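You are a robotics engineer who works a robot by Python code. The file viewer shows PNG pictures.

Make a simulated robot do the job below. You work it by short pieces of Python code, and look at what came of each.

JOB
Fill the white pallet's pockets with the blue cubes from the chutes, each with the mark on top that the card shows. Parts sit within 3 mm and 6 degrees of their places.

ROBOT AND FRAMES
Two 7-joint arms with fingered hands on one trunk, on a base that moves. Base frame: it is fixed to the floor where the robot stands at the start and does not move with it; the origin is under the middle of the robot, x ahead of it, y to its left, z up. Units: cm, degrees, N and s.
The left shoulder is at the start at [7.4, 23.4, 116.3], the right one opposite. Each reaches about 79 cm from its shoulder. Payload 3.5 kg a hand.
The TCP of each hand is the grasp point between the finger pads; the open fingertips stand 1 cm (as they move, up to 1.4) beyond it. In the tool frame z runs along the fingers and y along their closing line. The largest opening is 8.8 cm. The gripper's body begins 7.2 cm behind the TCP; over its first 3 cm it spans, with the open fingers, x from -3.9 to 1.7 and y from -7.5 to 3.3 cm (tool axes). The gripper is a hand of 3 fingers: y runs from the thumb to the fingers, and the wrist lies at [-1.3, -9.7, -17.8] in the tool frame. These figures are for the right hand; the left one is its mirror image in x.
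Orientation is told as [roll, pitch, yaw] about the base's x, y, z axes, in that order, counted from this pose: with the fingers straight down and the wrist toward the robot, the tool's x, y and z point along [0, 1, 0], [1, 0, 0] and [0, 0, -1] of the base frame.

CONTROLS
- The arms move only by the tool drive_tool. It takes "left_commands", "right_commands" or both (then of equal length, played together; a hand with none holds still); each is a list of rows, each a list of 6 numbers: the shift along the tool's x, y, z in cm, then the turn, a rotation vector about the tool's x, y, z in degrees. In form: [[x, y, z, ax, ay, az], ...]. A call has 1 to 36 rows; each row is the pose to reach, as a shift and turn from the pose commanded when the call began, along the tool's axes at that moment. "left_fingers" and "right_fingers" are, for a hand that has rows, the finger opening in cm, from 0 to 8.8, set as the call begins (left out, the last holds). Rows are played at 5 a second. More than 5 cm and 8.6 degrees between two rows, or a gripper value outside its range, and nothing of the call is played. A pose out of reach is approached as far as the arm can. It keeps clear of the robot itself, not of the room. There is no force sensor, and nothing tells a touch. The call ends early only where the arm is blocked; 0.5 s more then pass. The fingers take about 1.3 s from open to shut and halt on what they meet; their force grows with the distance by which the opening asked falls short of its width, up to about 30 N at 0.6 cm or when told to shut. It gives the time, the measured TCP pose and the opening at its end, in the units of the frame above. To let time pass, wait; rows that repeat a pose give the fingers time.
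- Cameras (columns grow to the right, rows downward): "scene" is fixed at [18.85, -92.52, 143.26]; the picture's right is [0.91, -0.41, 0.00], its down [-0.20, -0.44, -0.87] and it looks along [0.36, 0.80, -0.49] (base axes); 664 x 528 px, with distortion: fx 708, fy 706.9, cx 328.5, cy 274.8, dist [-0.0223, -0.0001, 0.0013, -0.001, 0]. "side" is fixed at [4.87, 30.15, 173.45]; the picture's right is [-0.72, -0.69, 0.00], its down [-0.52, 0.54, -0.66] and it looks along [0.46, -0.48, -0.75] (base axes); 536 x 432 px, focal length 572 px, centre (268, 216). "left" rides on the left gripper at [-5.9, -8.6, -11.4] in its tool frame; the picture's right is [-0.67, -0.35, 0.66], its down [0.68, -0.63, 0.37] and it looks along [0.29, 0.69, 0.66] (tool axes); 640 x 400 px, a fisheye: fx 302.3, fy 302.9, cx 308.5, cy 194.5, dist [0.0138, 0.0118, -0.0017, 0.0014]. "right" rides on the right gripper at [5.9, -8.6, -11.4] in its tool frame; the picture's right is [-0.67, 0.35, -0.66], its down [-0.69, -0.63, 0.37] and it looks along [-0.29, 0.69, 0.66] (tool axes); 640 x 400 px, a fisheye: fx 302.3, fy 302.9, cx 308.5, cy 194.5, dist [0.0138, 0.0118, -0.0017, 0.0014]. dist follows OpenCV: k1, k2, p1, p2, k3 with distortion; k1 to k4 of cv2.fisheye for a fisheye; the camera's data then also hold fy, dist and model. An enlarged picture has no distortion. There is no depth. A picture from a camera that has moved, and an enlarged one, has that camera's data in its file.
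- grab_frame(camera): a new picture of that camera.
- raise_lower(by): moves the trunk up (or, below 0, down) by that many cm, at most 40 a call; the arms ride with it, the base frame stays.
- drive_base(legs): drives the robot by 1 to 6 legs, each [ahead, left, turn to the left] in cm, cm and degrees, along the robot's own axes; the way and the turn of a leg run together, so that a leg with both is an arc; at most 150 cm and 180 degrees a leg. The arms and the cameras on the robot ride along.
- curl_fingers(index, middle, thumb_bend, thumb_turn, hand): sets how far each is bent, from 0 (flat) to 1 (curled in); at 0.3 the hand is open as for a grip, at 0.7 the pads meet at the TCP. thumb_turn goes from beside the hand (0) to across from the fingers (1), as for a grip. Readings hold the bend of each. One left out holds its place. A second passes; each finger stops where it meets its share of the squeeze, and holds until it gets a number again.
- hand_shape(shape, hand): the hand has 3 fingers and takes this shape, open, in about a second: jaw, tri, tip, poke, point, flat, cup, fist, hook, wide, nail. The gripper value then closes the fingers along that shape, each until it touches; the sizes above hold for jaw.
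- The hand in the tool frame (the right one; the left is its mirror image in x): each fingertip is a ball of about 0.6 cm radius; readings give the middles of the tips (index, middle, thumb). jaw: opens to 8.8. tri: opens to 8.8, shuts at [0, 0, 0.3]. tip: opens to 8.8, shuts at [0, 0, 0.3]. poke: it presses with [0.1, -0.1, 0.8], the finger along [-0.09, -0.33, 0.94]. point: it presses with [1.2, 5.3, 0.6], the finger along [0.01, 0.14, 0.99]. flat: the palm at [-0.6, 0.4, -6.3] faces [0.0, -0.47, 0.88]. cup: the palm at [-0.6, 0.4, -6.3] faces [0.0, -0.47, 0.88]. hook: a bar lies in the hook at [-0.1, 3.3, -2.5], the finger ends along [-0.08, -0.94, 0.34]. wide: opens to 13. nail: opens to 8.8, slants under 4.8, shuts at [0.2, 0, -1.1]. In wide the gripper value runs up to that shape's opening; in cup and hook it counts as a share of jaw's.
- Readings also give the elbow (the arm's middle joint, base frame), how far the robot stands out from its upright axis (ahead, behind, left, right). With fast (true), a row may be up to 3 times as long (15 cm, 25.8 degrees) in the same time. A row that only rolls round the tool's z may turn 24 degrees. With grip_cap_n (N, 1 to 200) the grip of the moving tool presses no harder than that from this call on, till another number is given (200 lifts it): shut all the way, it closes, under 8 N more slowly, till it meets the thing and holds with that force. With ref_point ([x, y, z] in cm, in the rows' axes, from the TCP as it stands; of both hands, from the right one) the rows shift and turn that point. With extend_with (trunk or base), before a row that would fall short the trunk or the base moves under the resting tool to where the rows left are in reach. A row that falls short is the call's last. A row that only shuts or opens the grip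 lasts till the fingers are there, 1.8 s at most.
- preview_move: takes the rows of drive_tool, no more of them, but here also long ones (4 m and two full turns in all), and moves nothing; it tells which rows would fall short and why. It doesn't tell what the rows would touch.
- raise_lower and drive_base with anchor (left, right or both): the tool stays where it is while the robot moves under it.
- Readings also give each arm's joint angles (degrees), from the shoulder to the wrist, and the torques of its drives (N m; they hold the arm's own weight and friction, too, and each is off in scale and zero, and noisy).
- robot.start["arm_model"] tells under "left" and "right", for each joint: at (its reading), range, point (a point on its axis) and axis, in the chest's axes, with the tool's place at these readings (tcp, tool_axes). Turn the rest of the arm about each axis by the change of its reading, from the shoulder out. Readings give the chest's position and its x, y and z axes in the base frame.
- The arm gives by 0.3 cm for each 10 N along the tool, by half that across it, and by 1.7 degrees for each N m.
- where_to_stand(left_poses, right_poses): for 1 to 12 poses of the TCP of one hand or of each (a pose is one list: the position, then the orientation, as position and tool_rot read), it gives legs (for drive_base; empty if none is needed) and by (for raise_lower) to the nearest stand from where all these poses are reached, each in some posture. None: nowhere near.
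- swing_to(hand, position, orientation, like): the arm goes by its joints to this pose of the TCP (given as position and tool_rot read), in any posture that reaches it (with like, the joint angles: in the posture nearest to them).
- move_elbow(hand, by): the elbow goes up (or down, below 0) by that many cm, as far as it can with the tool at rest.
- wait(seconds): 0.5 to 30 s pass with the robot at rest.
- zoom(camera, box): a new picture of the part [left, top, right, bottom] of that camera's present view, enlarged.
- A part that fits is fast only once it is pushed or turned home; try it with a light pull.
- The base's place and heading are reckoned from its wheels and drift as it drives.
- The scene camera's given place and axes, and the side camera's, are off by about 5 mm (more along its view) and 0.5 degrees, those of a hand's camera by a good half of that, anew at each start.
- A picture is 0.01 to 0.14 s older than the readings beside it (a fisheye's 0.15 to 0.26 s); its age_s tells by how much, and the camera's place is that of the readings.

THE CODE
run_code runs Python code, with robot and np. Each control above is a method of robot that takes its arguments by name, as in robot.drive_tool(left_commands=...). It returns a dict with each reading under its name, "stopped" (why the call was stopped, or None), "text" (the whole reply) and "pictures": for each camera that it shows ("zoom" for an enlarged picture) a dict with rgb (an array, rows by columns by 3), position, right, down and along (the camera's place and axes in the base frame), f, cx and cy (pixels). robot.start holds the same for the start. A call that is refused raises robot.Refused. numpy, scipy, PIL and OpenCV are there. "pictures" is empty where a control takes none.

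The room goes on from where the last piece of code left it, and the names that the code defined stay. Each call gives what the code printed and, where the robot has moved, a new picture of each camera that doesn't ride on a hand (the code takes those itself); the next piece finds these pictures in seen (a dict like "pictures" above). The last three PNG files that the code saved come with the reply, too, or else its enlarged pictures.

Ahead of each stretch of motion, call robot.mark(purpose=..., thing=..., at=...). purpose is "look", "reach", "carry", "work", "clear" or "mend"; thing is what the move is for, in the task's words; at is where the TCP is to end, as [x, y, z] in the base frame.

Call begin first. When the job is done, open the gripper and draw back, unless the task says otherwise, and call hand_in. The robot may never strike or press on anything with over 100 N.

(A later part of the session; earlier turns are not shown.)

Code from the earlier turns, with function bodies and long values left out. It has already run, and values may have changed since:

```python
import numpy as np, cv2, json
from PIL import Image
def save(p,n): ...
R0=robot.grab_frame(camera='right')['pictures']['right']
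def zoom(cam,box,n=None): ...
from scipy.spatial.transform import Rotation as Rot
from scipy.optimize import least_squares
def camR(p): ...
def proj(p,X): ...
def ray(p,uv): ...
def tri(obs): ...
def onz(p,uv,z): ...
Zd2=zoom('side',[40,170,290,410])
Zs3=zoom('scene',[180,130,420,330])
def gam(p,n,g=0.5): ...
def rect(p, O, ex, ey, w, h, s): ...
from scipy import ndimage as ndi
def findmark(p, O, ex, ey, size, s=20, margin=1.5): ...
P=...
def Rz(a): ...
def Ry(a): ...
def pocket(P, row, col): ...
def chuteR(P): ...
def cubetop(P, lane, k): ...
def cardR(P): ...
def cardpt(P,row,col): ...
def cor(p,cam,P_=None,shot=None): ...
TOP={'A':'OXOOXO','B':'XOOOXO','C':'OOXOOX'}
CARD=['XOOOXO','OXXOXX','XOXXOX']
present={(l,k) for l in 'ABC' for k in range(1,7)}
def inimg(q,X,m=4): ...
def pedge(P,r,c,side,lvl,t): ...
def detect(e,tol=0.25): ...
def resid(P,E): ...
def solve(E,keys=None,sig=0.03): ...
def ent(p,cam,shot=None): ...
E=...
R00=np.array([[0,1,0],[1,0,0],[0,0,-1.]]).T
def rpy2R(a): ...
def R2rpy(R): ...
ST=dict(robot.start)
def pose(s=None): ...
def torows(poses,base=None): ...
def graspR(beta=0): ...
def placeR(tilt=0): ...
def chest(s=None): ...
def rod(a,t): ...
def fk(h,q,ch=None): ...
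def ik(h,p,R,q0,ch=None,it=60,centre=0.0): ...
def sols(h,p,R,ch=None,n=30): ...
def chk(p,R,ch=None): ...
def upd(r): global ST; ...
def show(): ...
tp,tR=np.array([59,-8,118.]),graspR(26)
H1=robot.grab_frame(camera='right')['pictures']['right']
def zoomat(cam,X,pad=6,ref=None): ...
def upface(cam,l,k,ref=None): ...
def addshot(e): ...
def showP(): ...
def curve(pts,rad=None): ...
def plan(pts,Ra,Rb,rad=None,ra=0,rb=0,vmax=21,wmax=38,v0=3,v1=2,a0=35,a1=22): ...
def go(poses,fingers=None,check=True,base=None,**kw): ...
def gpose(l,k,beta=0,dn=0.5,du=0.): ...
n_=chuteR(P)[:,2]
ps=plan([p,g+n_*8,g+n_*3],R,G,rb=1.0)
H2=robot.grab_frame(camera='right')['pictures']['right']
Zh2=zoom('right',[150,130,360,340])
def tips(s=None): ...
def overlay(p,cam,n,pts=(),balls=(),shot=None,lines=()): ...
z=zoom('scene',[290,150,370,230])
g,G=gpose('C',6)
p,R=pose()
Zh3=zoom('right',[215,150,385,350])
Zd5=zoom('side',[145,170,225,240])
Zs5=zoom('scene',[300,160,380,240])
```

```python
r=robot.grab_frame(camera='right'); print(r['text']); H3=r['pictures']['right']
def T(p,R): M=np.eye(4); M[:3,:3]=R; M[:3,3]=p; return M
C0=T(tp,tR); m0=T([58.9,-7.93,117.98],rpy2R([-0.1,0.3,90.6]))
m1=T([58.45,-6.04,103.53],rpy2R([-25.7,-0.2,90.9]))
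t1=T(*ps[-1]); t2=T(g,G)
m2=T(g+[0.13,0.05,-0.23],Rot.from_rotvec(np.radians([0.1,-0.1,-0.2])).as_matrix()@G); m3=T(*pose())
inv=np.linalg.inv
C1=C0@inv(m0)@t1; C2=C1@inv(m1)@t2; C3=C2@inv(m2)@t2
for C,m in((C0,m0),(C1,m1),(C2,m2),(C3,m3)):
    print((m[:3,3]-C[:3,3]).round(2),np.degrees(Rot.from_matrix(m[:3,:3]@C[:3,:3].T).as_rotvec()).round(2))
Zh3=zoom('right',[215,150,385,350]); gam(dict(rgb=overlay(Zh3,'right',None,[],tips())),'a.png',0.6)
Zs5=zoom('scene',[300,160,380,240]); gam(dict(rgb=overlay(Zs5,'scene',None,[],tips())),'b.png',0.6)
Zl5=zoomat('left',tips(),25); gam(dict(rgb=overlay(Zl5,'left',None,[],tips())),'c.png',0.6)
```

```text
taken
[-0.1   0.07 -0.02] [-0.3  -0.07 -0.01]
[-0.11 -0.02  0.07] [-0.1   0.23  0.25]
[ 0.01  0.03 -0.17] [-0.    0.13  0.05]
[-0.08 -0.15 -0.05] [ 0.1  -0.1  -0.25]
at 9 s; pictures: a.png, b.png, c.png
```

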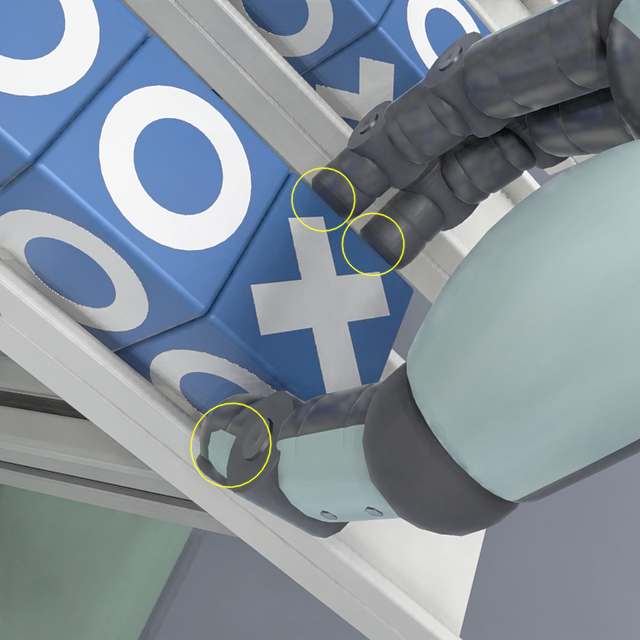

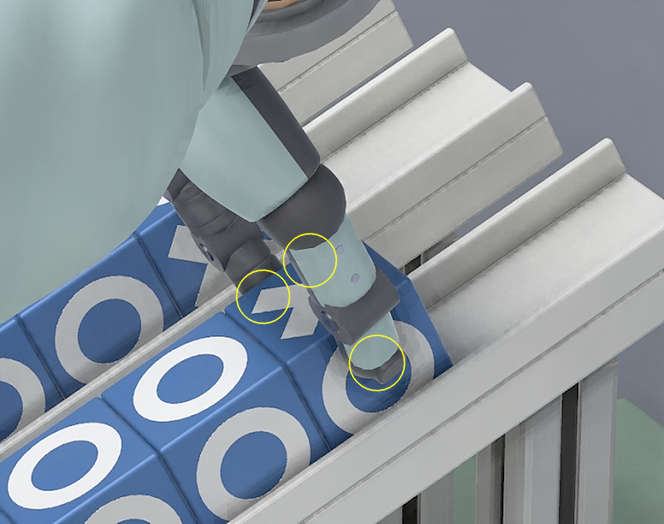

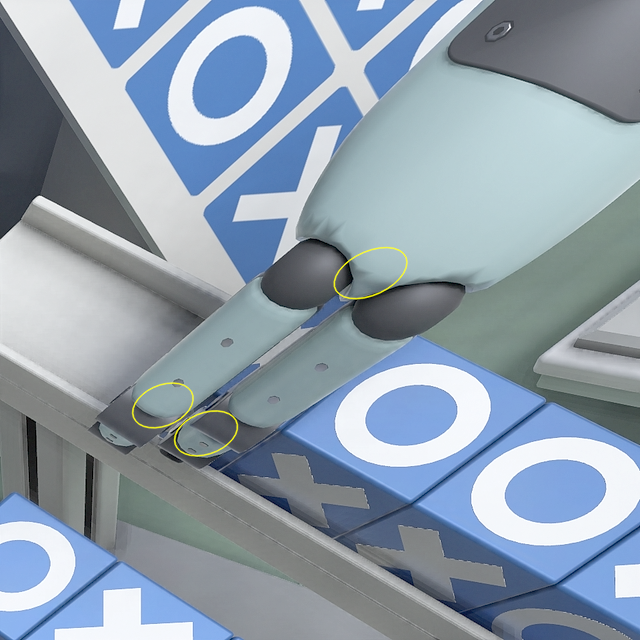

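```python
CMD=(C3[:3,3].copy(),C3[:3,:3].copy())
r=upd(robot.wait(seconds=0.5)); print(r['text'])
Zh3=zoom('right',[215,150,385,350]); gam(dict(rgb=overlay(Zh3,'right',None,[],tips())),'a.png',0.6)
Zs5=zoom('scene',[315,185,365,225]); gam(dict(rgb=overlay(Zs5,'scene',None,[],tips())),'b.png',0.6)
```

```text
time: 9.2
left_position: [53.64, 21.82, 120.85]
left_tool_rot: [0.0, 0.1, -0.1]
left_finger_gap: 8.77
left_shape: jaw
left_bend: [0.3, 0.3, 0.3, 0.97]
left_fingertips: [[-0.43, 4.86, 0.21], [0.86, 4.99, 0.39], [0.01, -5.02, 0.11]]
left_joint angles: [100.4, 69.9, -50.3, 98.8, 118.9, -116.4, 89.3]
left_joint torques: [11.28, 4.42, 5.31, -1.25, -0.15, 0.07, 0.0]
left_elbow: [28.2, 43.21, 125.21]
right_position: [59.61, -6.19, 101.15]
right_tool_rot: [-26.1, -0.1, 90.4]
right_finger_gap: 2.99
right_shape: jaw
right_bend: [0.58, 0.57, 0.56, 1.0]
right_fingertips: [[0.52, 2.08, 0.3], [-0.89, 1.97, 0.26], [0.01, -2.23, 0.13]]
right_joint angles: [93.7, 53.7, -76.4, 89.5, -92.1, 50.0, 120.7]
right_joint torques: [18.92, 3.38, 6.37, -0.51, 0.09, -0.48, 0.1]
right_elbow: [33.99, -37.51, 119.2]
trunk travel left (down, up): [-22.5, 23.0]
robot x, y, heading: [0.0, -0.27, -0.1]
stands out: [61.5, 23.0, 50.5, 44.5]
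chest position: [1.75, 0.07, 114.62]
chest axes: [[0.9894, 0.0, -0.1449], [0.0, 1.0, -0.0002], [0.1449, 0.0002, 0.9894]]
at 9 s; pictures: scene, side, a.png, b.png
```

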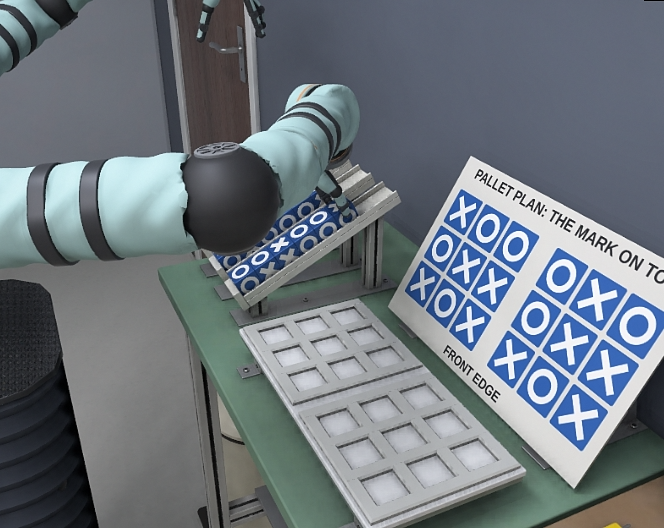

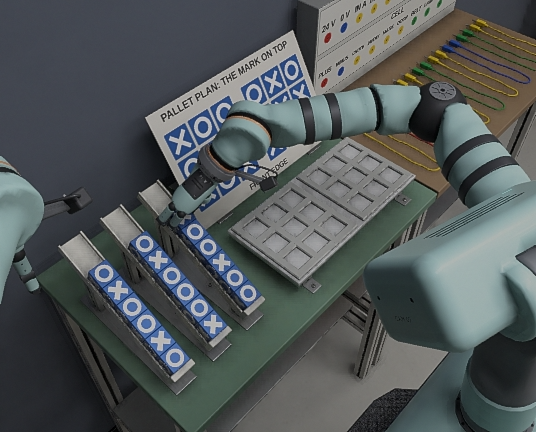

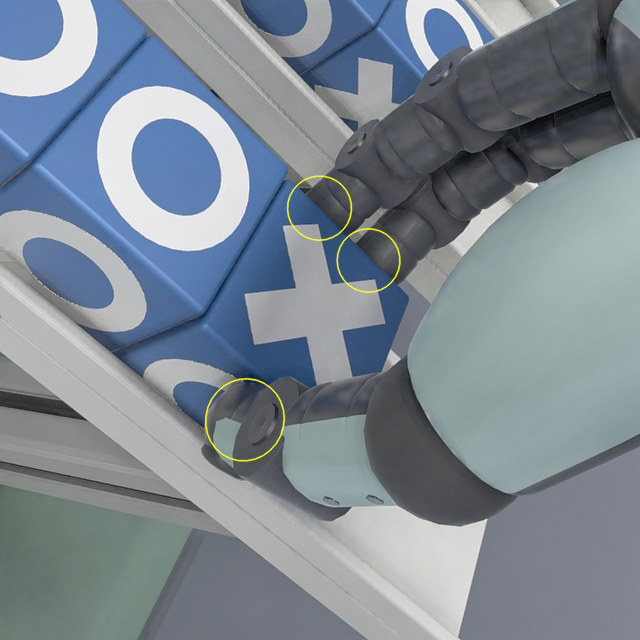

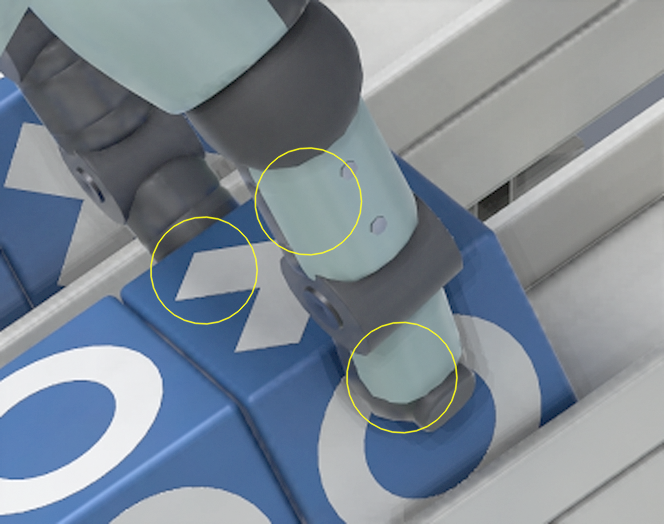

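```python
qh,qs=cor(Zh3,'right'),cor(Zs5,'scene'); p,R=pose()
for n,a,b in [('index DIP',(357,141),(93,187)),('thumb IP',(266,421),(321,303)),('thumb screw1',(330,502),(378,224)),('thumb screw2',(374,498),(348,167))]:
    X,e=tri([(qh,a),(qs,b)]); print(n,R.T@(X-p),e)
# thumb nail etc. on the tool's x=0 plane
for n,q,uv in [('nail',qs,(450,398)),('knuckle back',qs,(415,300)),('nail',qh,(212,462)),('knuckle back',qh,(262,497))]:
    d=R.T@ray(q,uv); o=R.T@(q['position']-p); print(n,o+d*(0-o[0])/d[0])
Image.fromarray(np.hstack([rect(qh,p+R@[0.5,0,-2],R[:,1],R[:,2],12,8,50),rect(qs,p+R@[0.3,0,-2],R[:,1],R[:,2],12,8,50)])).save('a.png')
```

```text
index DIP [ 1.08  2.68 -1.04] [0.02, 0.02]
thumb IP [ 0.62 -3.03 -1.75] [0.05, 0.05]
thumb screw1 [-0.17 -3.77 -2.64] [0.05, 0.05]
thumb screw2 [-0.16 -3.8  -3.46] [0.05, 0.05]
nail [ 0.   -3.87 -0.39]
knuckle back [ 0.   -4.56 -2.14]
nail [ 0.   -2.92  0.47]
knuckle back [ 0.   -3.68 -1.31]
at 9 s; pictures: a.png
```

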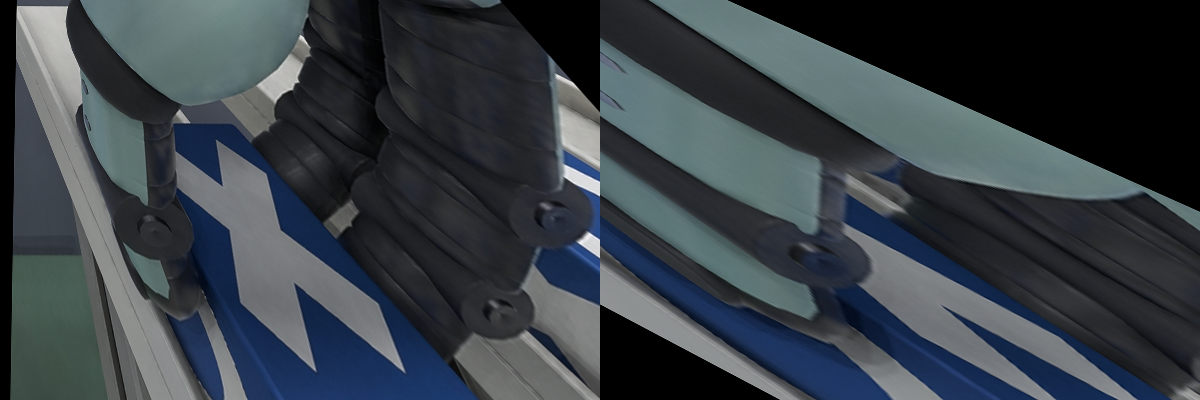

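```python
def placeR(tilt=0,yaw=90): return Rz(P['pyaw']+yaw-90)@Ry(-tilt)@Rz(90)@R00
for r_ in range(3):
    for c in range(6):
        o=[]
        for yaw,tilt in((90,0),(0,0),(90,40),(0,40)):
            if tilt and CARD[r_][c]=='O': continue
            q,e,pts=ik('right',pocket(P,r_,c)+[0,0,3],placeR(tilt,yaw),[70,70,-65,80,-80,70,90],it=80,centre=1)
            o.append(f"y{yaw}t{tilt}: el{q[3]:.0f} w{q[4:].round(0).astype(int)} e{e:.1f}")
        print(r_,c,CARD[r_][c],' | '.join(o))
```

```text
0 0 X y90t0: el78 w[-76  76  92] e0.0 | y0t0: el111 w[-164  111  172] e10.0 | y90t40: el110 w[-107   37  115] e0.0 | y0t40: el106 w[-164  124  172] e13.9
0 1 O y90t0: el74 w[-75  81  83] e0.0 | y0t0: el110 w[-164  108  172] e7.1
0 2 O y90t0: el69 w[-74  87  74] e0.0 | y0t0: el107 w[-164  104  172] e4.0
0 3 O y90t0: el55 w[-74  99  55] e0.0 | y0t0: el100 w[-160   97  171] e0.0
0 4 X y90t0: el39 w[-76 110  40] e0.0 | y0t0: el94 w[-152   91  166] e0.0 | y90t40: el81 w[-53  55  41] e0.0 | y0t40: el107 w[-164   96  172] e8.2
0 5 O y90t0: el27 w[-75 115  29] e1.5 | y0t0: el86 w[-142   84  162] e0.0
1 0 O y90t0: el94 w[-77  70 101] e0.0 | y0t0: el124 w[-164  117  172] e11.5
1 1 X y90t0: el91 w[-75  75  91] e0.0 | y0t0: el122 w[-164  113  172] e8.4 | y90t40: el119 w[-93  27 108] e0.0 | y0t40: el123 w[-164  128  172] e15.2
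1 2 X y90t0: el86 w[-73  80  81] e0.0 | y0t0: el120 w[-164  109  172] e5.0 | y90t40: el114 w[-69  28  82] e0.0 | y0t40: el125 w[-164  121  172] e14.2
1 3 O y90t0: el74 w[-72  91  64] e0.0 | y0t0: el112 w[-162  102  171] e0.0
1 4 X y90t0: el63 w[-73  99  51] e0.0 | y0t0: el106 w[-154   96  166] e0.0 | y90t40: el93 w[-41  48  37] e0.0 | y0t40: el120 w[-164  100  172] e9.5
1 5 X y90t0: el48 w[-75 110  36] e0.0 | y0t0: el97 w[-145   89  161] e0.0 | y90t40: el82 w[-40  59  26] e0.0 | y0t40: el114 w[-164   92  172] e7.0
2 0 X y90t0: el108 w[-78  64 109] e0.0 | y0t0: el135 w[-164  123  172] e13.0 | y90t40: el132 w[-129   59  116] e0.0 | y0t40: el129 w[-164  142  172] e17.5
2 1 O y90t0: el105 w[-75  69  98] e0.0 | y0t0: el134 w[-164  118  172] e9.5
2 2 X y90t0: el100 w[-72  75  87] e0.0 | y0t0: el131 w[-164  113  172] e5.6 | y90t40: el125 w[-64  21  81] e0.0 | y0t40: el136 w[-164  128  172] e16.0
2 3 X y90t0: el89 w[-70  85  68] e0.0 | y0t0: el123 w[-163  106  170] e0.0 | y90t40: el112 w[-25  32  35] e0.0 | y0t40: el135 w[-164  113  172] e13.1
2 4 O y90t0: el80 w[-70  92  57] e0.0 | y0t0: el116 w[-155  100  165] e0.0
2 5 X y90t0: el67 w[-71 101  44] e0.0 | y0t0: el109 w[-99  33 172] e7.8 | y90t40: el92 w[-20  54  14] e0.0 | y0t40: el124 w[-164   94  172] e7.9
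at 9 s; pictures: none, as the robot has not moved
```

```python
R=chuteR(P); q=cor(H2,'right',shot='s3'); q2=cor(Zh2,'right',shot='s3'); q3=cor(Zs3,'scene')
a=rect(q2,cubetop(P,'C',5),-R[:,1],-R[:,0],4,4,100); b=rect(q2,cubetop(P,'C',6),-R[:,1],-R[:,0],4,4,100)
c=rect(q2,cubetop(P,'C',5)+R@[0,-1.7,-1.7],R[:,0],-R[:,2],4,4,100)
Image.fromarray(np.hstack([a,b,c])).save('a.png')
def cross(v):
    v=v.astype(float); th=(v.max()+np.percentile(v,10))/2; s=np.where(np.diff((v>th).astype(int)))[0]; return (s+1-200)/100
print(cross(a[200,:,0]),cross(a[:,200,0]))
Rd=R@Rz(45); b2=rect(q2,cubetop(P,'C',6),-Rd[:,1],-Rd[:,0],4,4,100)
print(cross(b2[200,:,0]),cross(b2[:,200,0]),cross(b2[280,:,0]),cross(b2[:,120,0]))
```

```text
[-1.37 -0.8   0.82  1.39  1.88] [-1.42 -0.86  0.77  1.34  1.97]
[-1.44  1.52] [-1.5   1.46] [-0.36  0.44] [-1.85 -1.54 -0.42  0.38]
at 9 s; pictures: a.png
```

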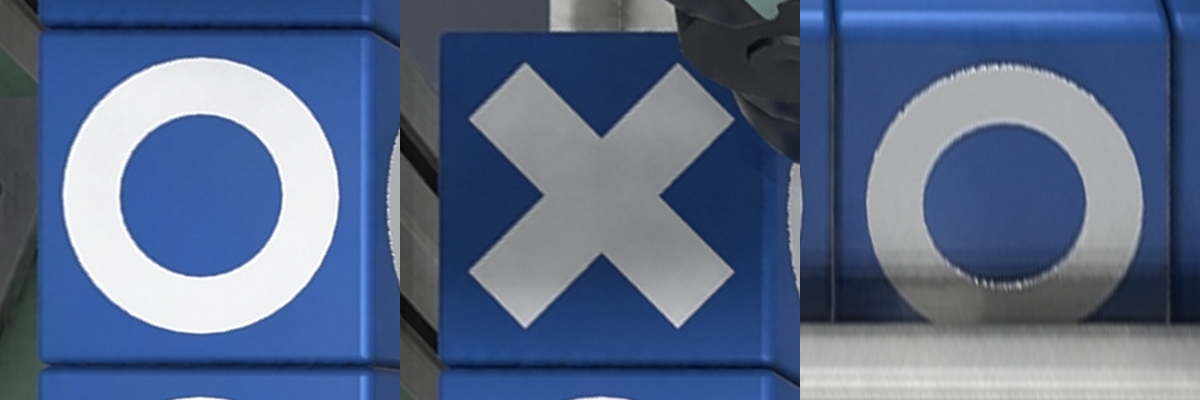

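```python
SIDE={'A':'XXOXXO','B':'OXOOOX','C':'OXXOOO'}
UP={('A',6):'O',('B',6):'O',('C',6):'X'}
def opp(m): return {'X':'O','O':'X',None:None}[m]
def faces(l,k):
    u=UP.get((l,k)); t=TOP[l][k-1]; s=SIDE[l][k-1]
    return {(0,1):u,(0,-1):opp(u),(1,-1):s,(1,1):opp(s),(2,1):t,(2,-1):opp(t)}
def outline(kind):
    pts=[];nr=[]
    if kind=='O':
        for t in np.linspace(0,2*np.pi,36,endpoint=False):
            d=np.array([np.cos(t),np.sin(t)]); pts+=[1.38*d,0.815*d]; nr+=[d,-d]
    else:
        for t in np.radians([45,135,225,315]):
            d=np.array([np.cos(t),np.sin(t)]); e=np.array([-d[1],d[0]])
            for a in np.linspace(0.55,1.35,7):
                pts+=[a*d+0.4*e,a*d-0.4*e]; nr+=[e,-e]
            for a in(-0.25,-0.08,0.08,0.25): pts.append(1.48*d+a*e); nr.append(d)
    return np.array(pts),np.array(nr)
OUT={k:outline(k) for k in 'XO'}
def faceobs(q,c,Rc,ax,sg,kind,rng_):
    n=np.eye(3)[ax]*sg; e1=np.eye(3)[(ax+1)%3]; e2=np.eye(3)[(ax+2)%3]
    v=q['position']-(c+Rc@n*1.7); dist=np.linalg.norm(v)
    if v@(Rc@n)/dist<0.17: return []
    p2,n2=OUT[kind]; Xl=n*1.7+p2[:,:1]*e1+p2[:,1:]*e2; Nl=n2[:,:1]*e1+n2[:,1:]*e2; Tl=np.cross(n,Nl)
    X=c+Xl@Rc.T; u=proj(q,X); t=proj(q,X+0.02*Tl@Rc.T)-u; t/=np.linalg.norm(t,axis=1)[:,None]
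    nn=np.stack([-t[:,1],t[:,0]],1); dn=((proj(q,X+0.02*Nl@Rc.T)-u)*nn).sum(1)/0.02; nn*=np.sign(dn)[:,None]; dn=np.abs(dn)
    pxcm=np.linalg.norm(proj(q,X[0]+0.1*np.cross(v/dist,Rc@e1)/np.linalg.norm(np.cross(v/dist,Rc@e1)))[0]-u[0])/0.1
    if '_R' not in q:
        f=q['rgb'].astype(float); q['_R']=ndi.gaussian_filter(f[...,0],0.8); q['_B']=ndi.gaussian_filter(f[...,2],0.8)
    h,w=q['_R'].shape; obs=[]
    for i in range(len(X)):
        W=max(rng_*pxcm,2); m=max(2.,0.09*dn[i]); ss=np.arange(-W-m,W+m,0.5); pt=u[i]+ss[:,None]*nn[i]
        if pt.min()<1 or pt[:,0].max()>w-2 or pt[:,1].max()>h-2: continue
        Rr=ndi.map_coordinates(q['_R'],[pt[:,1],pt[:,0]],order=1); Bb=ndi.map_coordinates(q['_B'],[pt[:,1],pt[:,0]],order=1)
        d=-np.gradient(Rr); k=int(m/0.5); best=None
        for j in range(k,len(ss)-k):
            if d[j]>=d[j-1] and d[j]>=d[j+1] and Rr[j-k]-Rr[j+k]>14 and Rr[j+k]<0.62*Bb[j+k] and Rr[j-k]>0.78*Bb[j-k] and Rr[j-k]>0.75*Bb[j+k] and d[j]>0.6*d[j-k:j+k+1].max():
                if best is None or abs(ss[j])<abs(ss[best]): best=j
        if best is None: continue
        lo=best-k; j=lo+np.argmax(d[lo:best+k+1]); j=min(max(j,1),len(d)-2)
        den=d[j-1]-2*d[j]+d[j+1]; off=np.clip(0.5*(d[j-1]-d[j+1])/den,-1,1) if den<0 else 0
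        obs.append((Xl[i],nn[i],u[i]+(ss[j]+0.5*off)*nn[i],pxcm))
    return obs
def fitcube(qs,c,Rc,F,verbose=True,rngs=(0.35,0.2,0.1,0.06)):
    c=np.array(c,float); Rc=Rc.copy()
    for rg in rngs:
        O=[]
        for q in qs:
            o=[]
            for (ax,sg),kind in F.items():
                if kind: 
                    x=faceobs(q,c,Rc,ax,sg,kind,rg)
                    if len(x)>=8: o+=x
            O.append([np.array(a) for a in zip(*o)] if o else None)
        if all(o is None for o in O): print('no cube edges'); return None
        def f(x):
            R2=Rot.from_rotvec(x[3:]).as_matrix()@Rc
            return np.concatenate([((proj(q,c+x[:3]+o[0]@R2.T)-o[2])*o[1]).sum(1)/o[3] for q,o in zip(qs,O) if o is not None]+[x[:3]*0.01,x[3:]*0.03])
        s=least_squares(f,np.zeros(6),loss='cauchy',f_scale=max(0.02,rg/5))
        c=c+s.x[:3]; Rc=Rot.from_rotvec(s.x[3:]).as_matrix()@Rc
    info=([0 if o is None else len(o[0]) for o in O],round(float(np.sqrt(np.mean(s.fun**2))),3))
    if verbose: print('cube fit',info)
    return c,Rc,info
def cubelines(c,Rc,h=1.7):
    L=[]
    for ax in range(3):
        for a in(-1,1):
            for b in(-1,1):
                v=np.zeros(3); v[(ax+1)%3]=a*h; v[(ax+2)%3]=b*h; w=np.eye(3)[ax]*h
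                L.append((c+Rc@(v-w),c+Rc@(v+w)))
    return L
def rv(A,B): return np.degrees(Rot.from_matrix(A@B.T).as_rotvec())
Rc0=chuteR(P); c0=cubetop(P,'C',6)-1.7*Rc0[:,2]
for qs in ([cor(Zh3,'right')],[cor(Zs5,'scene')],[cor(Zh3,'right'),cor(Zs5,'scene')]):
    c,Rc,_=fitcube(qs,c0,Rc0,faces('C',6)); print(Rc0.T@(c-c0),Rc0.T@rv(Rc,Rc0))
p,R=pose(); HELD=(R.T@(c-p),R.T@Rc); print(HELD[0])
# clearance model
placed={}
def boxes(skip=()):
    B=[]; R=chuteR(P); Rp=Rz(P['pyaw'])
    for l in 'ABC':
        o=cubetop(P,l,1)
        B.append((f'floor{l}',o+R@[11.5,0,-3.9],R,[13.8,2.2,0.5]))
        for s in(-1,1): B.append((f'rail{l}',o+R@[11.5,s*2.0,-2.8],R,[13.8,0.2,0.65]))
        B.append((f'stop{l}',o+R@[-2.1,0,-2.4],R,[0.4,2.2,2.1]))
    for l,k in present:
        if (l,k) not in skip: B.append((f'{l}{k}',cubetop(P,l,k)-1.7*R[:,2],R,[1.7]*3))
    for rc in placed: B.append((f'p{rc}',pocket(P,*rc)+[0,0,1.7],Rp,[1.75,1.75,1.7]))
    B.append(('pallet',(pocket(P,1,2)+pocket(P,1,3))/2+[0,0,-1.4],Rp,[9,18.5,2]))
    Rk=cardR(P); B.append(('card',(cardpt(P,1,2)+cardpt(P,1,3))/2+Rk@[0.5,0,-0.5],Rk,[14.5,21,0.5]))
    B.append(('table',np.array([57,-20,85.]),Rp,[22,36,2]))
    return B
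def handpts(gap):
    o=(max(gap,3.0)-3.0)/2
    S=[('tip',[0.5,2.1+o,0.3],0.6),('tip',[-0.9,2.1+o,0.3],0.6),('thumbtip',[0,-2.2-o,0.2],0.65),('DIP',[0.55,2.68+o*.9,-1.05],0.68),('DIP',[-0.95,2.68+o*.9,-1.05],0.68),
       ('PIP',[0.6,3.7+o*.6,-2.9],0.8),('PIP',[-1.3,3.7+o*.6,-2.9],0.8),('IP',[0,-3.03-o*.8,-1.75],0.78),('tMP',[0,-3.3-o*.5,-4.6],1.1),('MCP',[-0.6,2.5,-6],1.9),('cam',[6.2,-9,-12],2.6),('wrist',[-1.3,-9.7,-17.8],6),('body',[-1.2,-4.5,-11],4.2)]
    S+=[('bodyc',[x,y,-7.2],0.1) for x in(-3.9,1.7) for y in(-7.5,-4,0,3.3)]
    return S
def clearance(poses,gap,held=None,skip=(),start=None,n=6,ignore=()):
    S=handpts(gap)
    if held is not None:
        S+=[('cube',held[0]+held[1]@np.array([a,b,c_]),0.) for a in(-1.7,0,1.7) for b in(-1.7,0,1.7) for c_ in(-1.7,0,1.7)]
    Xl=np.array([s[1] for s in S],float); rad=np.array([s[2] for s in S]); B=[b for b in boxes(skip) if b[0] not in ignore]
    seq=[start or CMD]+list(poses); res={}
    for i in range(len(seq)-1):
        (pa,Ra),(pb,Rb)=seq[i],seq[i+1]; w=Rot.from_matrix(Ra.T@Rb).as_rotvec()
        for t in np.linspace(0,1,4)[1:]:
            X=pa+(pb-pa)*t+Xl@(Ra@Rot.from_rotvec(w*t).as_matrix()).T
            for nm,o,R,h in B:
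                d=np.abs((X-o)@R)-h; d=np.linalg.norm(np.maximum(d,0),axis=1)+np.minimum(d.max(1),0)-rad
                for grp,m in(('cube',np.array([s[0]=='cube' for s in S])),('hand',np.array([s[0]!='cube' for s in S]))):
                    if not m.any(): continue
                    j=np.where(m)[0][np.argmin(d[m])]
                    if (nm,grp) not in res or d[j]<res[nm,grp][0]: res[nm,grp]=(round(float(d[j]),2),nm,S[j][0],round(float(i+t),1))
    return sorted(res.values())[:n]
def go(poses,fingers=None,check=True,**kw):
    global CMD
    rows=torows(poses,CMD)
    if check:
        t=robot.preview_move(right_commands=rows)['text']
        if 'fall short' in t: print('PREVIEW:',t[:500]); raise RuntimeError('short')
    if fingers is not None: kw['right_fingers']=fingers
    r=upd(robot.drive_tool(right_commands=rows,**kw)); CMD=(poses[-1][0].copy(),poses[-1][1].copy())
    p,R=pose(); print(f"t={ST['time']} rows={len(rows)} err",(p-CMD[0]).round(2),rv(R,CMD[1]).round(1),'gap',ST['right_finger_gap'],'q',np.round(ST['right_joint angles']).astype(int))
    if r.get('stopped'): raise RuntimeError('stopped: '+r['text'][:300])
    return r
def tool_for(cpos,cR,held):
    R=cR@held[1].T; return cpos-R@held[0],R
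def seat(rc,flip): return pocket(P,*rc)+[0,0,1.7],Rz(P['pyaw'])@(Ry(-90) if flip else np.eye(3))
def carryplan(rc,flip,held,lift=5.5,hover=1.3,over=6.5):
    cs,Rs=seat(rc,flip); pt,Rt=tool_for(cs,Rs,held); R=chuteR(P); p0,R0_=CMD
    a=p0+R@[0.25,0,lift]; b=pt+[0,0,over]
    return plan([p0,a,b,pt+[0,0,hover]],R0_,Rt,rad=[(3,8),(9,3.2)],ra=3,rb=3)
ps=carryplan((1,4),False,HELD); print(np.array([p for p,_ in ps])); print(clearance(ps,3.0,HELD,skip=[('C',6)],n=10))
print(robot.preview_move(right_commands=torows(ps,CMD))['text'])
```

```text
cube fit ([91], 0.004)
[ 0.   -0.29 -0.06] [ 0.19 -0.23 -0.05]
cube fit ([73], 0.003)
[-0.   -0.21  0.08] [0.55 0.13 0.31]
cube fit ([72, 69], 0.023)
[-0.01 -0.38  0.21] [ 1.71 -2.42 -0.73]
[-0.08 -0.17  1.12]
[[ 59.14  -6.02 102.37]
 [ 58.03  -6.52 104.62]
 [ 56.75 -10.05 105.36]
 [ 55.85 -14.08 104.9 ]
 [ 55.05 -18.09 104.22]
 [ 54.24 -22.11 103.55]
 [ 53.44 -26.13 102.87]
 [ 52.64 -30.14 102.2 ]
 [ 51.83 -34.16 101.52]
 [ 51.05 -38.08 100.63]
 [ 50.43 -41.14  99.3 ]
 [ 50.12 -42.68  97.38]
 [ 50.11 -42.74  95.7 ]
 [ 50.11 -42.74  94.88]]
[(-0.06, 'railC', 'cube', 0.7), (0.06, 'C5', 'cube', 0.3), (0.54, 'floorC', 'cube', 0.3), (0.64, 'C5', 'tip', 0.3), (0.7, 'pallet', 'cube', 14.0), (1.33, 'railC', 'tip', 0.3), (2.52, 'pallet', 'tip', 14.0), (2.58, 'floorC', 'tip', 0.3), (3.13, 'B6', 'DIP', 0.3), (3.25, 'C4', 'cube', 2.7)]
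every row is in reach
right fingertips at the last pose, as now bent (base frame): [[49.5, -40.8, 94.5], [50.9, -40.7, 94.5], [50.1, -44.9, 94.7]]
at 9 s; pictures: scene, side
```

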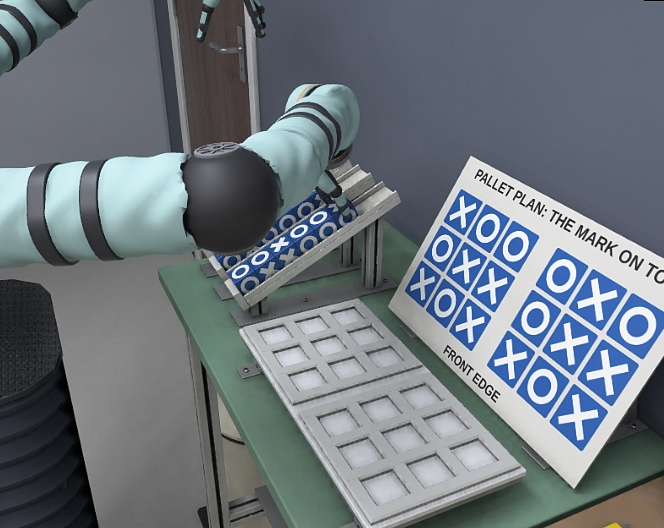

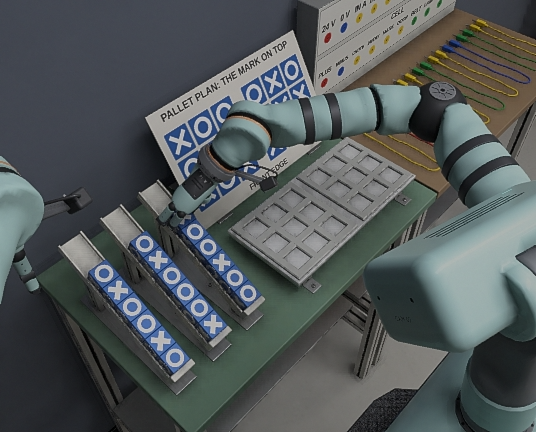

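```python
c,Rc,_=fitcube([cor(Zh3,'right')],c0,Rc0,faces('C',6)); p,R=pose(); HELD=(R.T@(c-p),R.T@Rc); print(HELD[0])
ps=carryplan((1,4),False,HELD)
robot.mark(purpose='carry',thing='blue cube, X on top, to its pocket',at=list(map(float,ps[-1][0]-[0,0,1.3])))
r=go(ps); present.discard(('C',6)); show()
H4=robot.grab_frame(camera='right')['pictures']['right']; save(H4,'a.png')
p,R=pose(); c,Rc=p+R@HELD[0],R@HELD[1]
cn=[c+Rc@[a,b,d] for a in(-2.5,2.5) for b in(-2.5,2.5) for d in(-3.5,2.5)]
Zh=zoomat('right',cn,5,H4); Zs=zoomat('scene',cn,10); Zd=zoomat('side',cn,10)
for z,cam in((Zh,'right'),(Zs,'scene'),(Zd,'side')):
    f=fitcube([cor(z,cam)],c,Rc,faces('C',6))
    if f: print(cam,f[0]-seat((1,4),0)[0],rv(f[1],seat((1,4),0)[1]))
save(Zh,'b.png'); save(Zs,'c.png')
for h in (R0,H1,H2,H4): print(h['position'])
print(R.T@(H4['position']-p))
```

```text
cube fit ([91], 0.004)
[-0.09 -0.08  1.39]
t=13.0 rows=14 err [0.09 0.07 0.16] [0.2 0.1 0.1] gap 2.77 q [ 76  82 -78  66 -70  98  53]
{'time': 13.0, 'right_position': [50.15, -42.79, 95.31], 'right_tool_rot': [0.2, 0.0, 90.5], 'right_finger_gap': 2.77, 'right_fingertips': [[0.51, 1.91, 0.44], [-0.89, 1.97, 0.26], [0.01, -2.23, 0.13]], 'right_joint angles': [76.0, 81.7, -78.3, 65.6, -70.3, 97.8, 52.8], 'chest position': [1.63, 0.01, 115.04]}
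cube fit ([162], 0.004)
right [0.06 0.16 1.37] [-0.83 -0.07 -0.97]
cube fit ([179], 0.004)
scene [-0.19  0.03  1.56] [-0.75  0.06 -0.85]
cube fit ([165], 0.007)
side [-0.26  0.35  1.62] [-0.74  0.01 -0.72]
[ 43.66 -14.45 133.36]
[ 53.35 -16.54 129.43]
[ 48.5  -14.74 111.22]
[ 44.44 -51.21 106.59]
[  5.82  -8.37 -11.26]
at 13 s; pictures: scene, side, a.png, b.png, c.png
```

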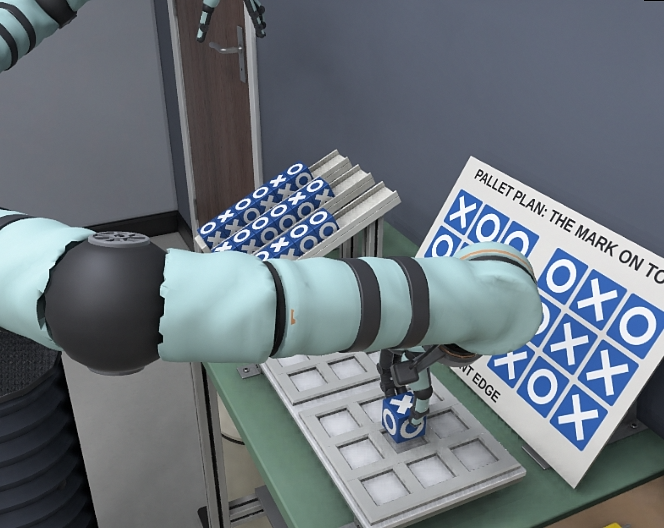

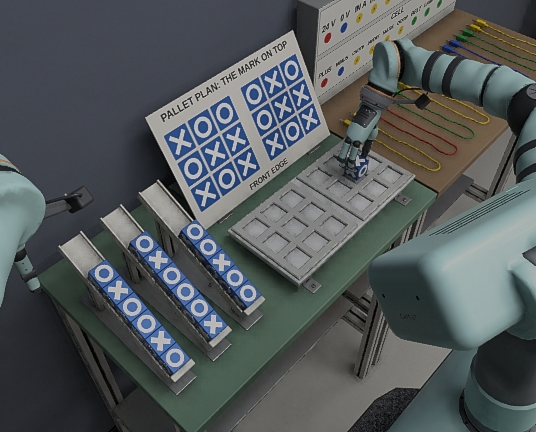

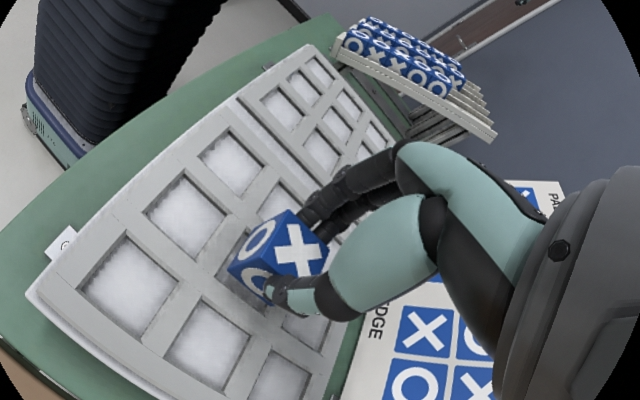

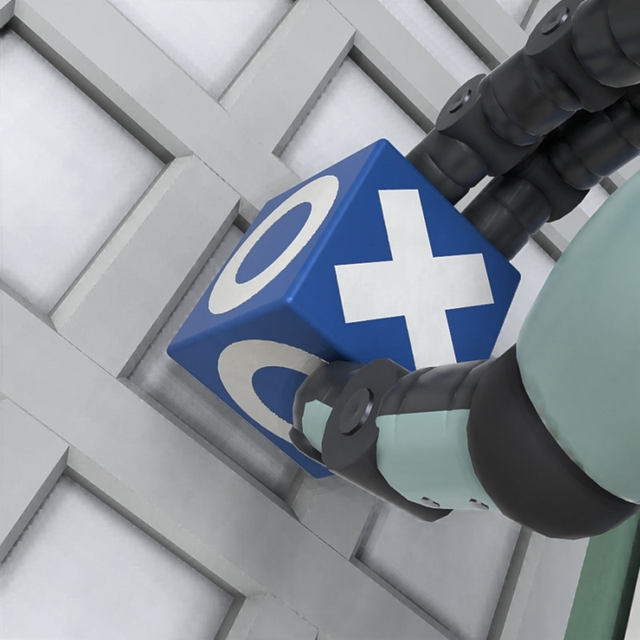

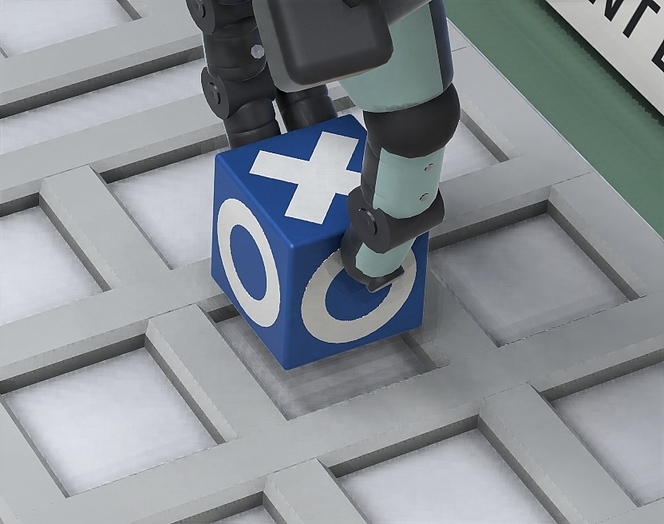

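```python
import inspect
def solve(E,keys=None,sig=0.02):
    keys=keys or list(P)
    def sg(k):
        if k[:-1] in('scene','side'): return 0.7
        if k[:-1] in('left','right'): return 0.3
        if k[0]=='s' and '_' in k: return 0.1 if int(k[-1])<3 else 0.15
        return None
    pk=[(k,sg(k)) for k in keys if sg(k)]
    def f(x):
        Q=dict(P); Q.update(zip(keys,x))
        r=np.concatenate(resid(Q,E))/sig
        r=np.sign(r)*np.sqrt(2*4*(np.sqrt(1+r*r/4)-1))
        return np.concatenate([r,[Q[k]/s for k,s in pk],[Q['cdA']/0.3,Q['cdC']/0.3,(Q['pp']-5.2)/0.004,(Q['cp']-3.4)/0.004,(Q['cl']-8)/0.008]])
    s=least_squares(f,[P[k] for k in keys],method='lm',max_nfev=3000)
    P.update(zip(keys,map(float,s.x)))
    C=np.linalg.pinv(s.jac.T@s.jac); return dict(zip(keys,np.sqrt(np.diag(C))))
Zh4=zoom('right',[60,110,330,400]); 
es=[ent(H4,'right'),ent(Zh,'right'),ent(Zh4,'right')]
for e in es: e['empty'].discard((1,4))
s4=addshot(es); print([len(e['obs']) for e in es])
solve(es,[f'{s4}_{i}' for i in range(6)])
for e in es: detect(e,0.12)
e=ent(Zs,'scene'); e['empty'].discard((1,4)); detect(e,0.15); E.append(e)
sd=solve(E); print([(len(r),round(float(np.sqrt(np.mean(r**2))),3)) for r in resid(P,E) if len(r)]); showP()
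for s_ in('sR','sL','s0','s3',s4): print(s_,[round(P[f'{s_}_{i}'],2) for i in range(6)])
Q=[cor(Zh,'right',shot=s4),cor(Zs,'scene'),cor(Zd,'side')]
for qs in (Q[:1],Q[1:],Q):
    f=fitcube(qs,c,Rc,faces('C',6)); print(f[0]-seat((1,4),0)[0],rv(f[1],seat((1,4),0)[1]))
def pocketlines(rc):
    L=[]
    for side in range(4):
        for lvl in(0,1): L.append((pedge(P,*rc,side,lvl,-P['pa'])[0],pedge(P,*rc,side,lvl,P['pa'])[0]))
    return L
overlay(Zh4,'right','a.png',shot=s4,lines=sum([pocketlines(rc) for rc in[(1,5),(2,4),(2,5),(2,3)]],[]))
overlay(Zs,'scene','b.png',lines=sum([pocketlines(rc) for rc in[(1,5),(2,4),(1,4)]],[]))
```

```text
[30, 6, 20]
[(46, 0.007), (50, 0.008), (42, 0.01), (130, 0.009), (68, 0.008), (38, 0.006), (50, 0.008), (44, 0.023), (36, 0.026), (30, 0.008), (36, 0.026), (36, 0.026), (32, 0.006), (4, 0.027), (38, 0.014), (8, 0.006), (20, 0.011), (14, 0.008)]
px 49.986 0.08 | py -24.127 0.08 | pyaw 0.766 0.13 | pz 90.678 0.17 | pp 5.2 0.0 | pg 18.8 0.01 | pa 1.847 0.02 | ph 0.382 0.0 | cx 44.186 0.09 | cy 1.882 0.08 | cz 94.0 0.17 | cyaw 0.774 0.13 | csl 26.022 0.04 | cp 3.398 0.0 | cl 8.0 0.01 | cdA -0.006 0.01 | cdC 0.0 0.3 | kx 67.499 0.08 | ky -17.502 0.09 | kz 92.37 0.17 | kyaw 0.747 0.13 | ktl 29.908 0.07 | kp 5.802 0.0 | kg 20.0 0.02 | scene0 0.497 0.19 | scene1 -0.181 0.15 | scene2 1.457 0.13 | scene3 0.178 0.02 | scene4 0.283 0.11 | scene5 -0.168 0.07 | side0 -0.263 0.18 | side1 -0.295 0.14 | side2 -0.094 0.15 | side3 0.005 0.03 | side4 -0.113 0.09 | side5 -0.027 0.1 | left0 -0.085 0.15 | left1 -0.037 0.13 | left2 -0.094 0.17 | left3 0.166 0.16 | left4 0.118 0.16 | left5 0.024 0.15 | right0 -0.097 0.13 | right1 -0.127 0.09 | right2 0.1 0.13 | right3 -0.13 0.12 | right4 -0.517 0.09 | right5 0.137 0.1 | 
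sR [0.04, 0.02, -0.0, -0.12, 0.04, -0.04]
sL [-0.01, -0.0, -0.01, 0.04, 0.03, 0.01]
s0 [0.07, -0.07, 0.09, -0.0, -0.0, 0.07]
s3 [-0.05, 0.01, 0.04, 0.11, -0.06, 0.14]
s4 [-0.07, 0.03, -0.12, -0.02, -0.11, -0.12]
cube fit ([162], 0.004)
[-0.12  0.04  1.46] [-0.68 -0.08 -1.14]
cube fit ([181, 164], 0.016)
[-0.14  0.15  1.41] [-1.01  0.17 -0.52]
cube fit ([123, 181, 164], 0.026)
[-0.13  0.14  1.4 ] [-1.02 -0.02 -0.51]
at 13 s; pictures: a.png, b.png
```

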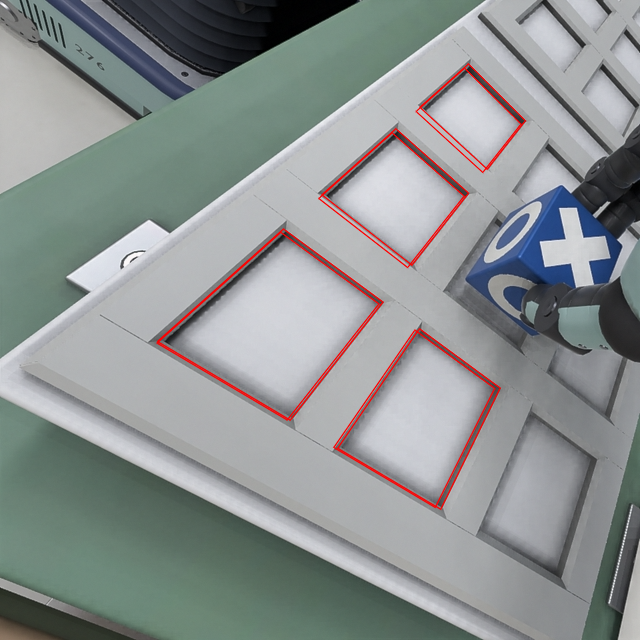

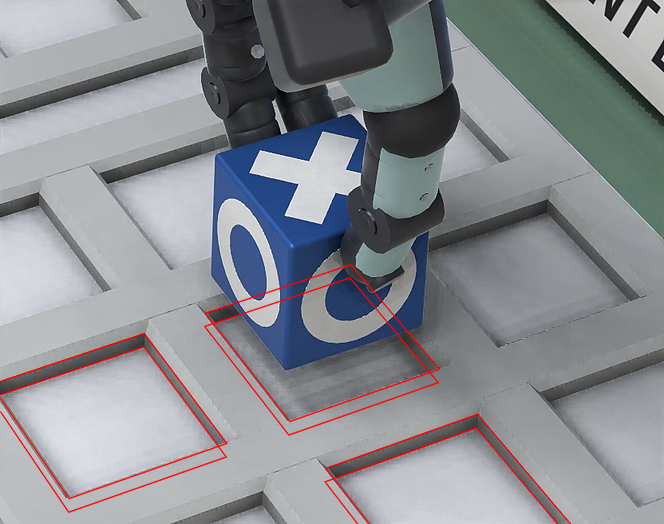

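```python
def correct(cnow,Rnow,rc,flip,dz=0.0,gain_rot=1.0):
    cs,Rs=seat(rc,flip); dR=Rot.from_rotvec(gain_rot*Rot.from_matrix(Rs@Rnow.T).as_rotvec()).as_matrix()
    p,R=CMD; return cs+[0,0,dz]+dR@(p-cnow),dR@R
cn_=seat((1,4),0)[0]+[-0.13,0.11,1.42]; Rn_=Rot.from_rotvec(np.radians([-0.8,0,-0.75])).as_matrix()@seat((1,4),0)[1]
pt,Rt=correct(cn_,Rn_,(1,4),False)
ps=[(np.r_[pt[:2],pt[2]+0.9],Rt),(pt+[0,0,0.3],Rt),(pt,Rt)]
r=go(ps)
def look(c,Rc,F,cams=('scene','side'),n=None):
    cn=[c+Rc@[a,b,d] for a in(-2.6,2.6) for b in(-2.6,2.6) for d in(-2.6,2.6)]
    Z={cam:zoomat(cam,cn,8) for cam in cams}
    return Z,fitcube([cor(z,cam) for cam,z in Z.items()],c,Rc,F)
Z,f=look(*seat((1,4),0),faces('C',6)); print(f[0]-seat((1,4),0)[0],rv(f[1],seat((1,4),0)[1])); save(Z['scene'],'a.png')
im,z,ang=upface('left','C',5); print(ang); Image.fromarray(im).resize((400,400)).save('b.png'); gam(z,'c.png',0.7)
```

```text
t=14.1 rows=3 err [ 0.09  0.06 -0.06] [-0.1 -0.1 -0.4] gap 2.77 q [ 74  80 -78  64 -70  97  51]
cube fit ([179, 160], 0.015)
[0.06 0.03 0.01] [-0.3   0.14  1.22]
3.5
at 14 s; pictures: scene, side, a.png, b.png, c.png
```

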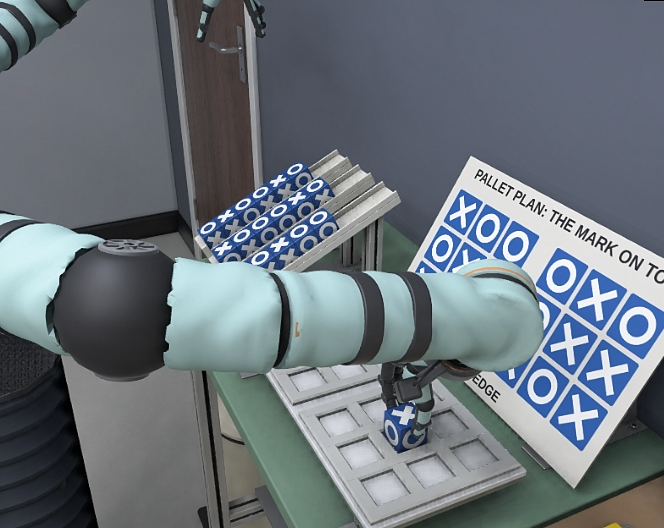

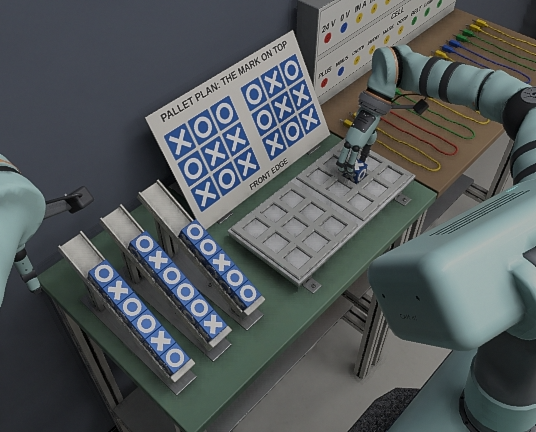

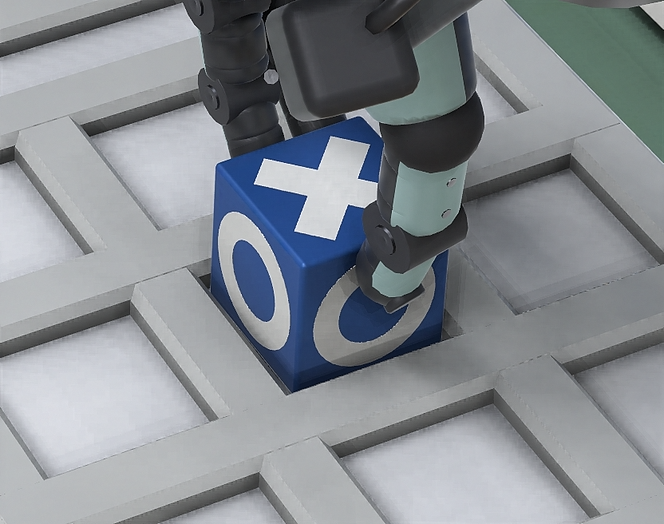

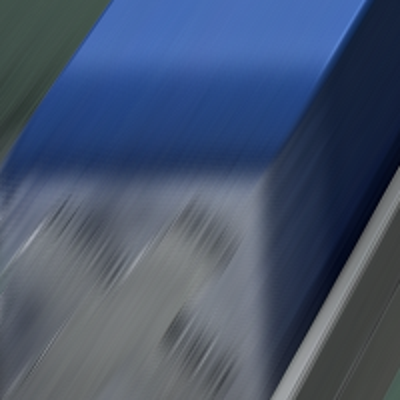

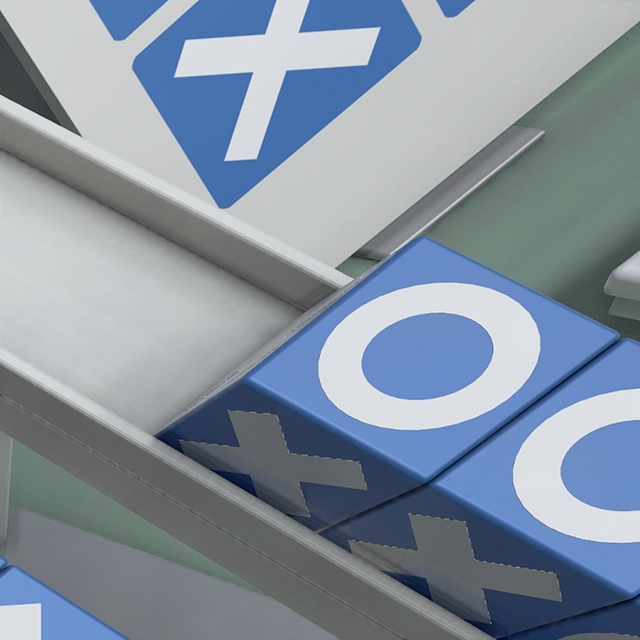

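```python
def upface(cam,l,k,ref=None):
    R=chuteR(P); c=cubetop(P,l,k)-1.7*R[:,2]
    z=zoomat(cam,[c+R@[d,a,b] for d in(-1.8,2) for a in(-2,2) for b in(-2,2)],4,ref); q=cor(z,cam)
    F=faces(l,k); F[(0,1)]=F[(0,-1)]=None
    f=fitcube([q],c,R,F,verbose=False); c2=f[0] if f else c
    O=c2+R[:,0]*1.7; v=q['position']-O; ang=np.degrees(np.arcsin(v@R[:,0]/np.linalg.norm(v)))
    im=rect(q,O,R[:,1],-R[:,2],6,6,50).astype(float); g_=im[...,0]/(im[...,2]+1); g_=ndi.gaussian_filter(g_,2)
    lo,hi=np.percentile(g_[100:200,90:210],[3,97]); g_=np.clip((g_-lo)/(hi-lo),0,1)*255
    return np.hstack([255*(im/255)**0.7,np.repeat(g_[...,None],3,2)]).astype(np.uint8),z,round(float(ang),1)
im,z,ang=upface('left','C',5); print(ang); Image.fromarray(im).save('a.png')
```

```text
3.4
at 14 s; pictures: a.png
```

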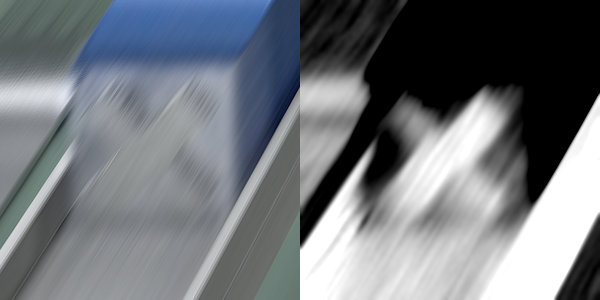

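```python
UP[('C',5)]='X'
R=chuteR(P)
for a,b in [((547,134),(253,17)),((582,159),(253,17)),((547,134),(219,43))]:
    X,e=tri([(cor(Zs3,'scene'),a),(cor(Zd2,'side'),b)]); print(R.T@(X-cubetop(P,'C',1)),e)
Zr=zoom('scene',[365,170,410,215],'a.png'); Zq=zoom('side',[132,172,172,205],'b.png')
ims=[rect(cor(z,c_),cubetop(P,'C',6)+R@[5,0,-2.5],-R[:,1],-R[:,0],8,14,40) for z,c_ in((zoom('scene',[340,170,410,230]),'scene'),(zoom('side',[130,170,195,230]),'side'),(zoom('left',[495,25,590,110]),'left'))]
Image.fromarray(np.hstack(ims)).save('c.png')
```

```text
[24.55 -1.03 -0.37] [0.23, 0.23]
[25.32 -1.98 -2.5 ] [0.05, 0.05]
[25.26  2.31 -2.66] [0.11, 0.11]
at 14 s; pictures: a.png, b.png, c.png
```

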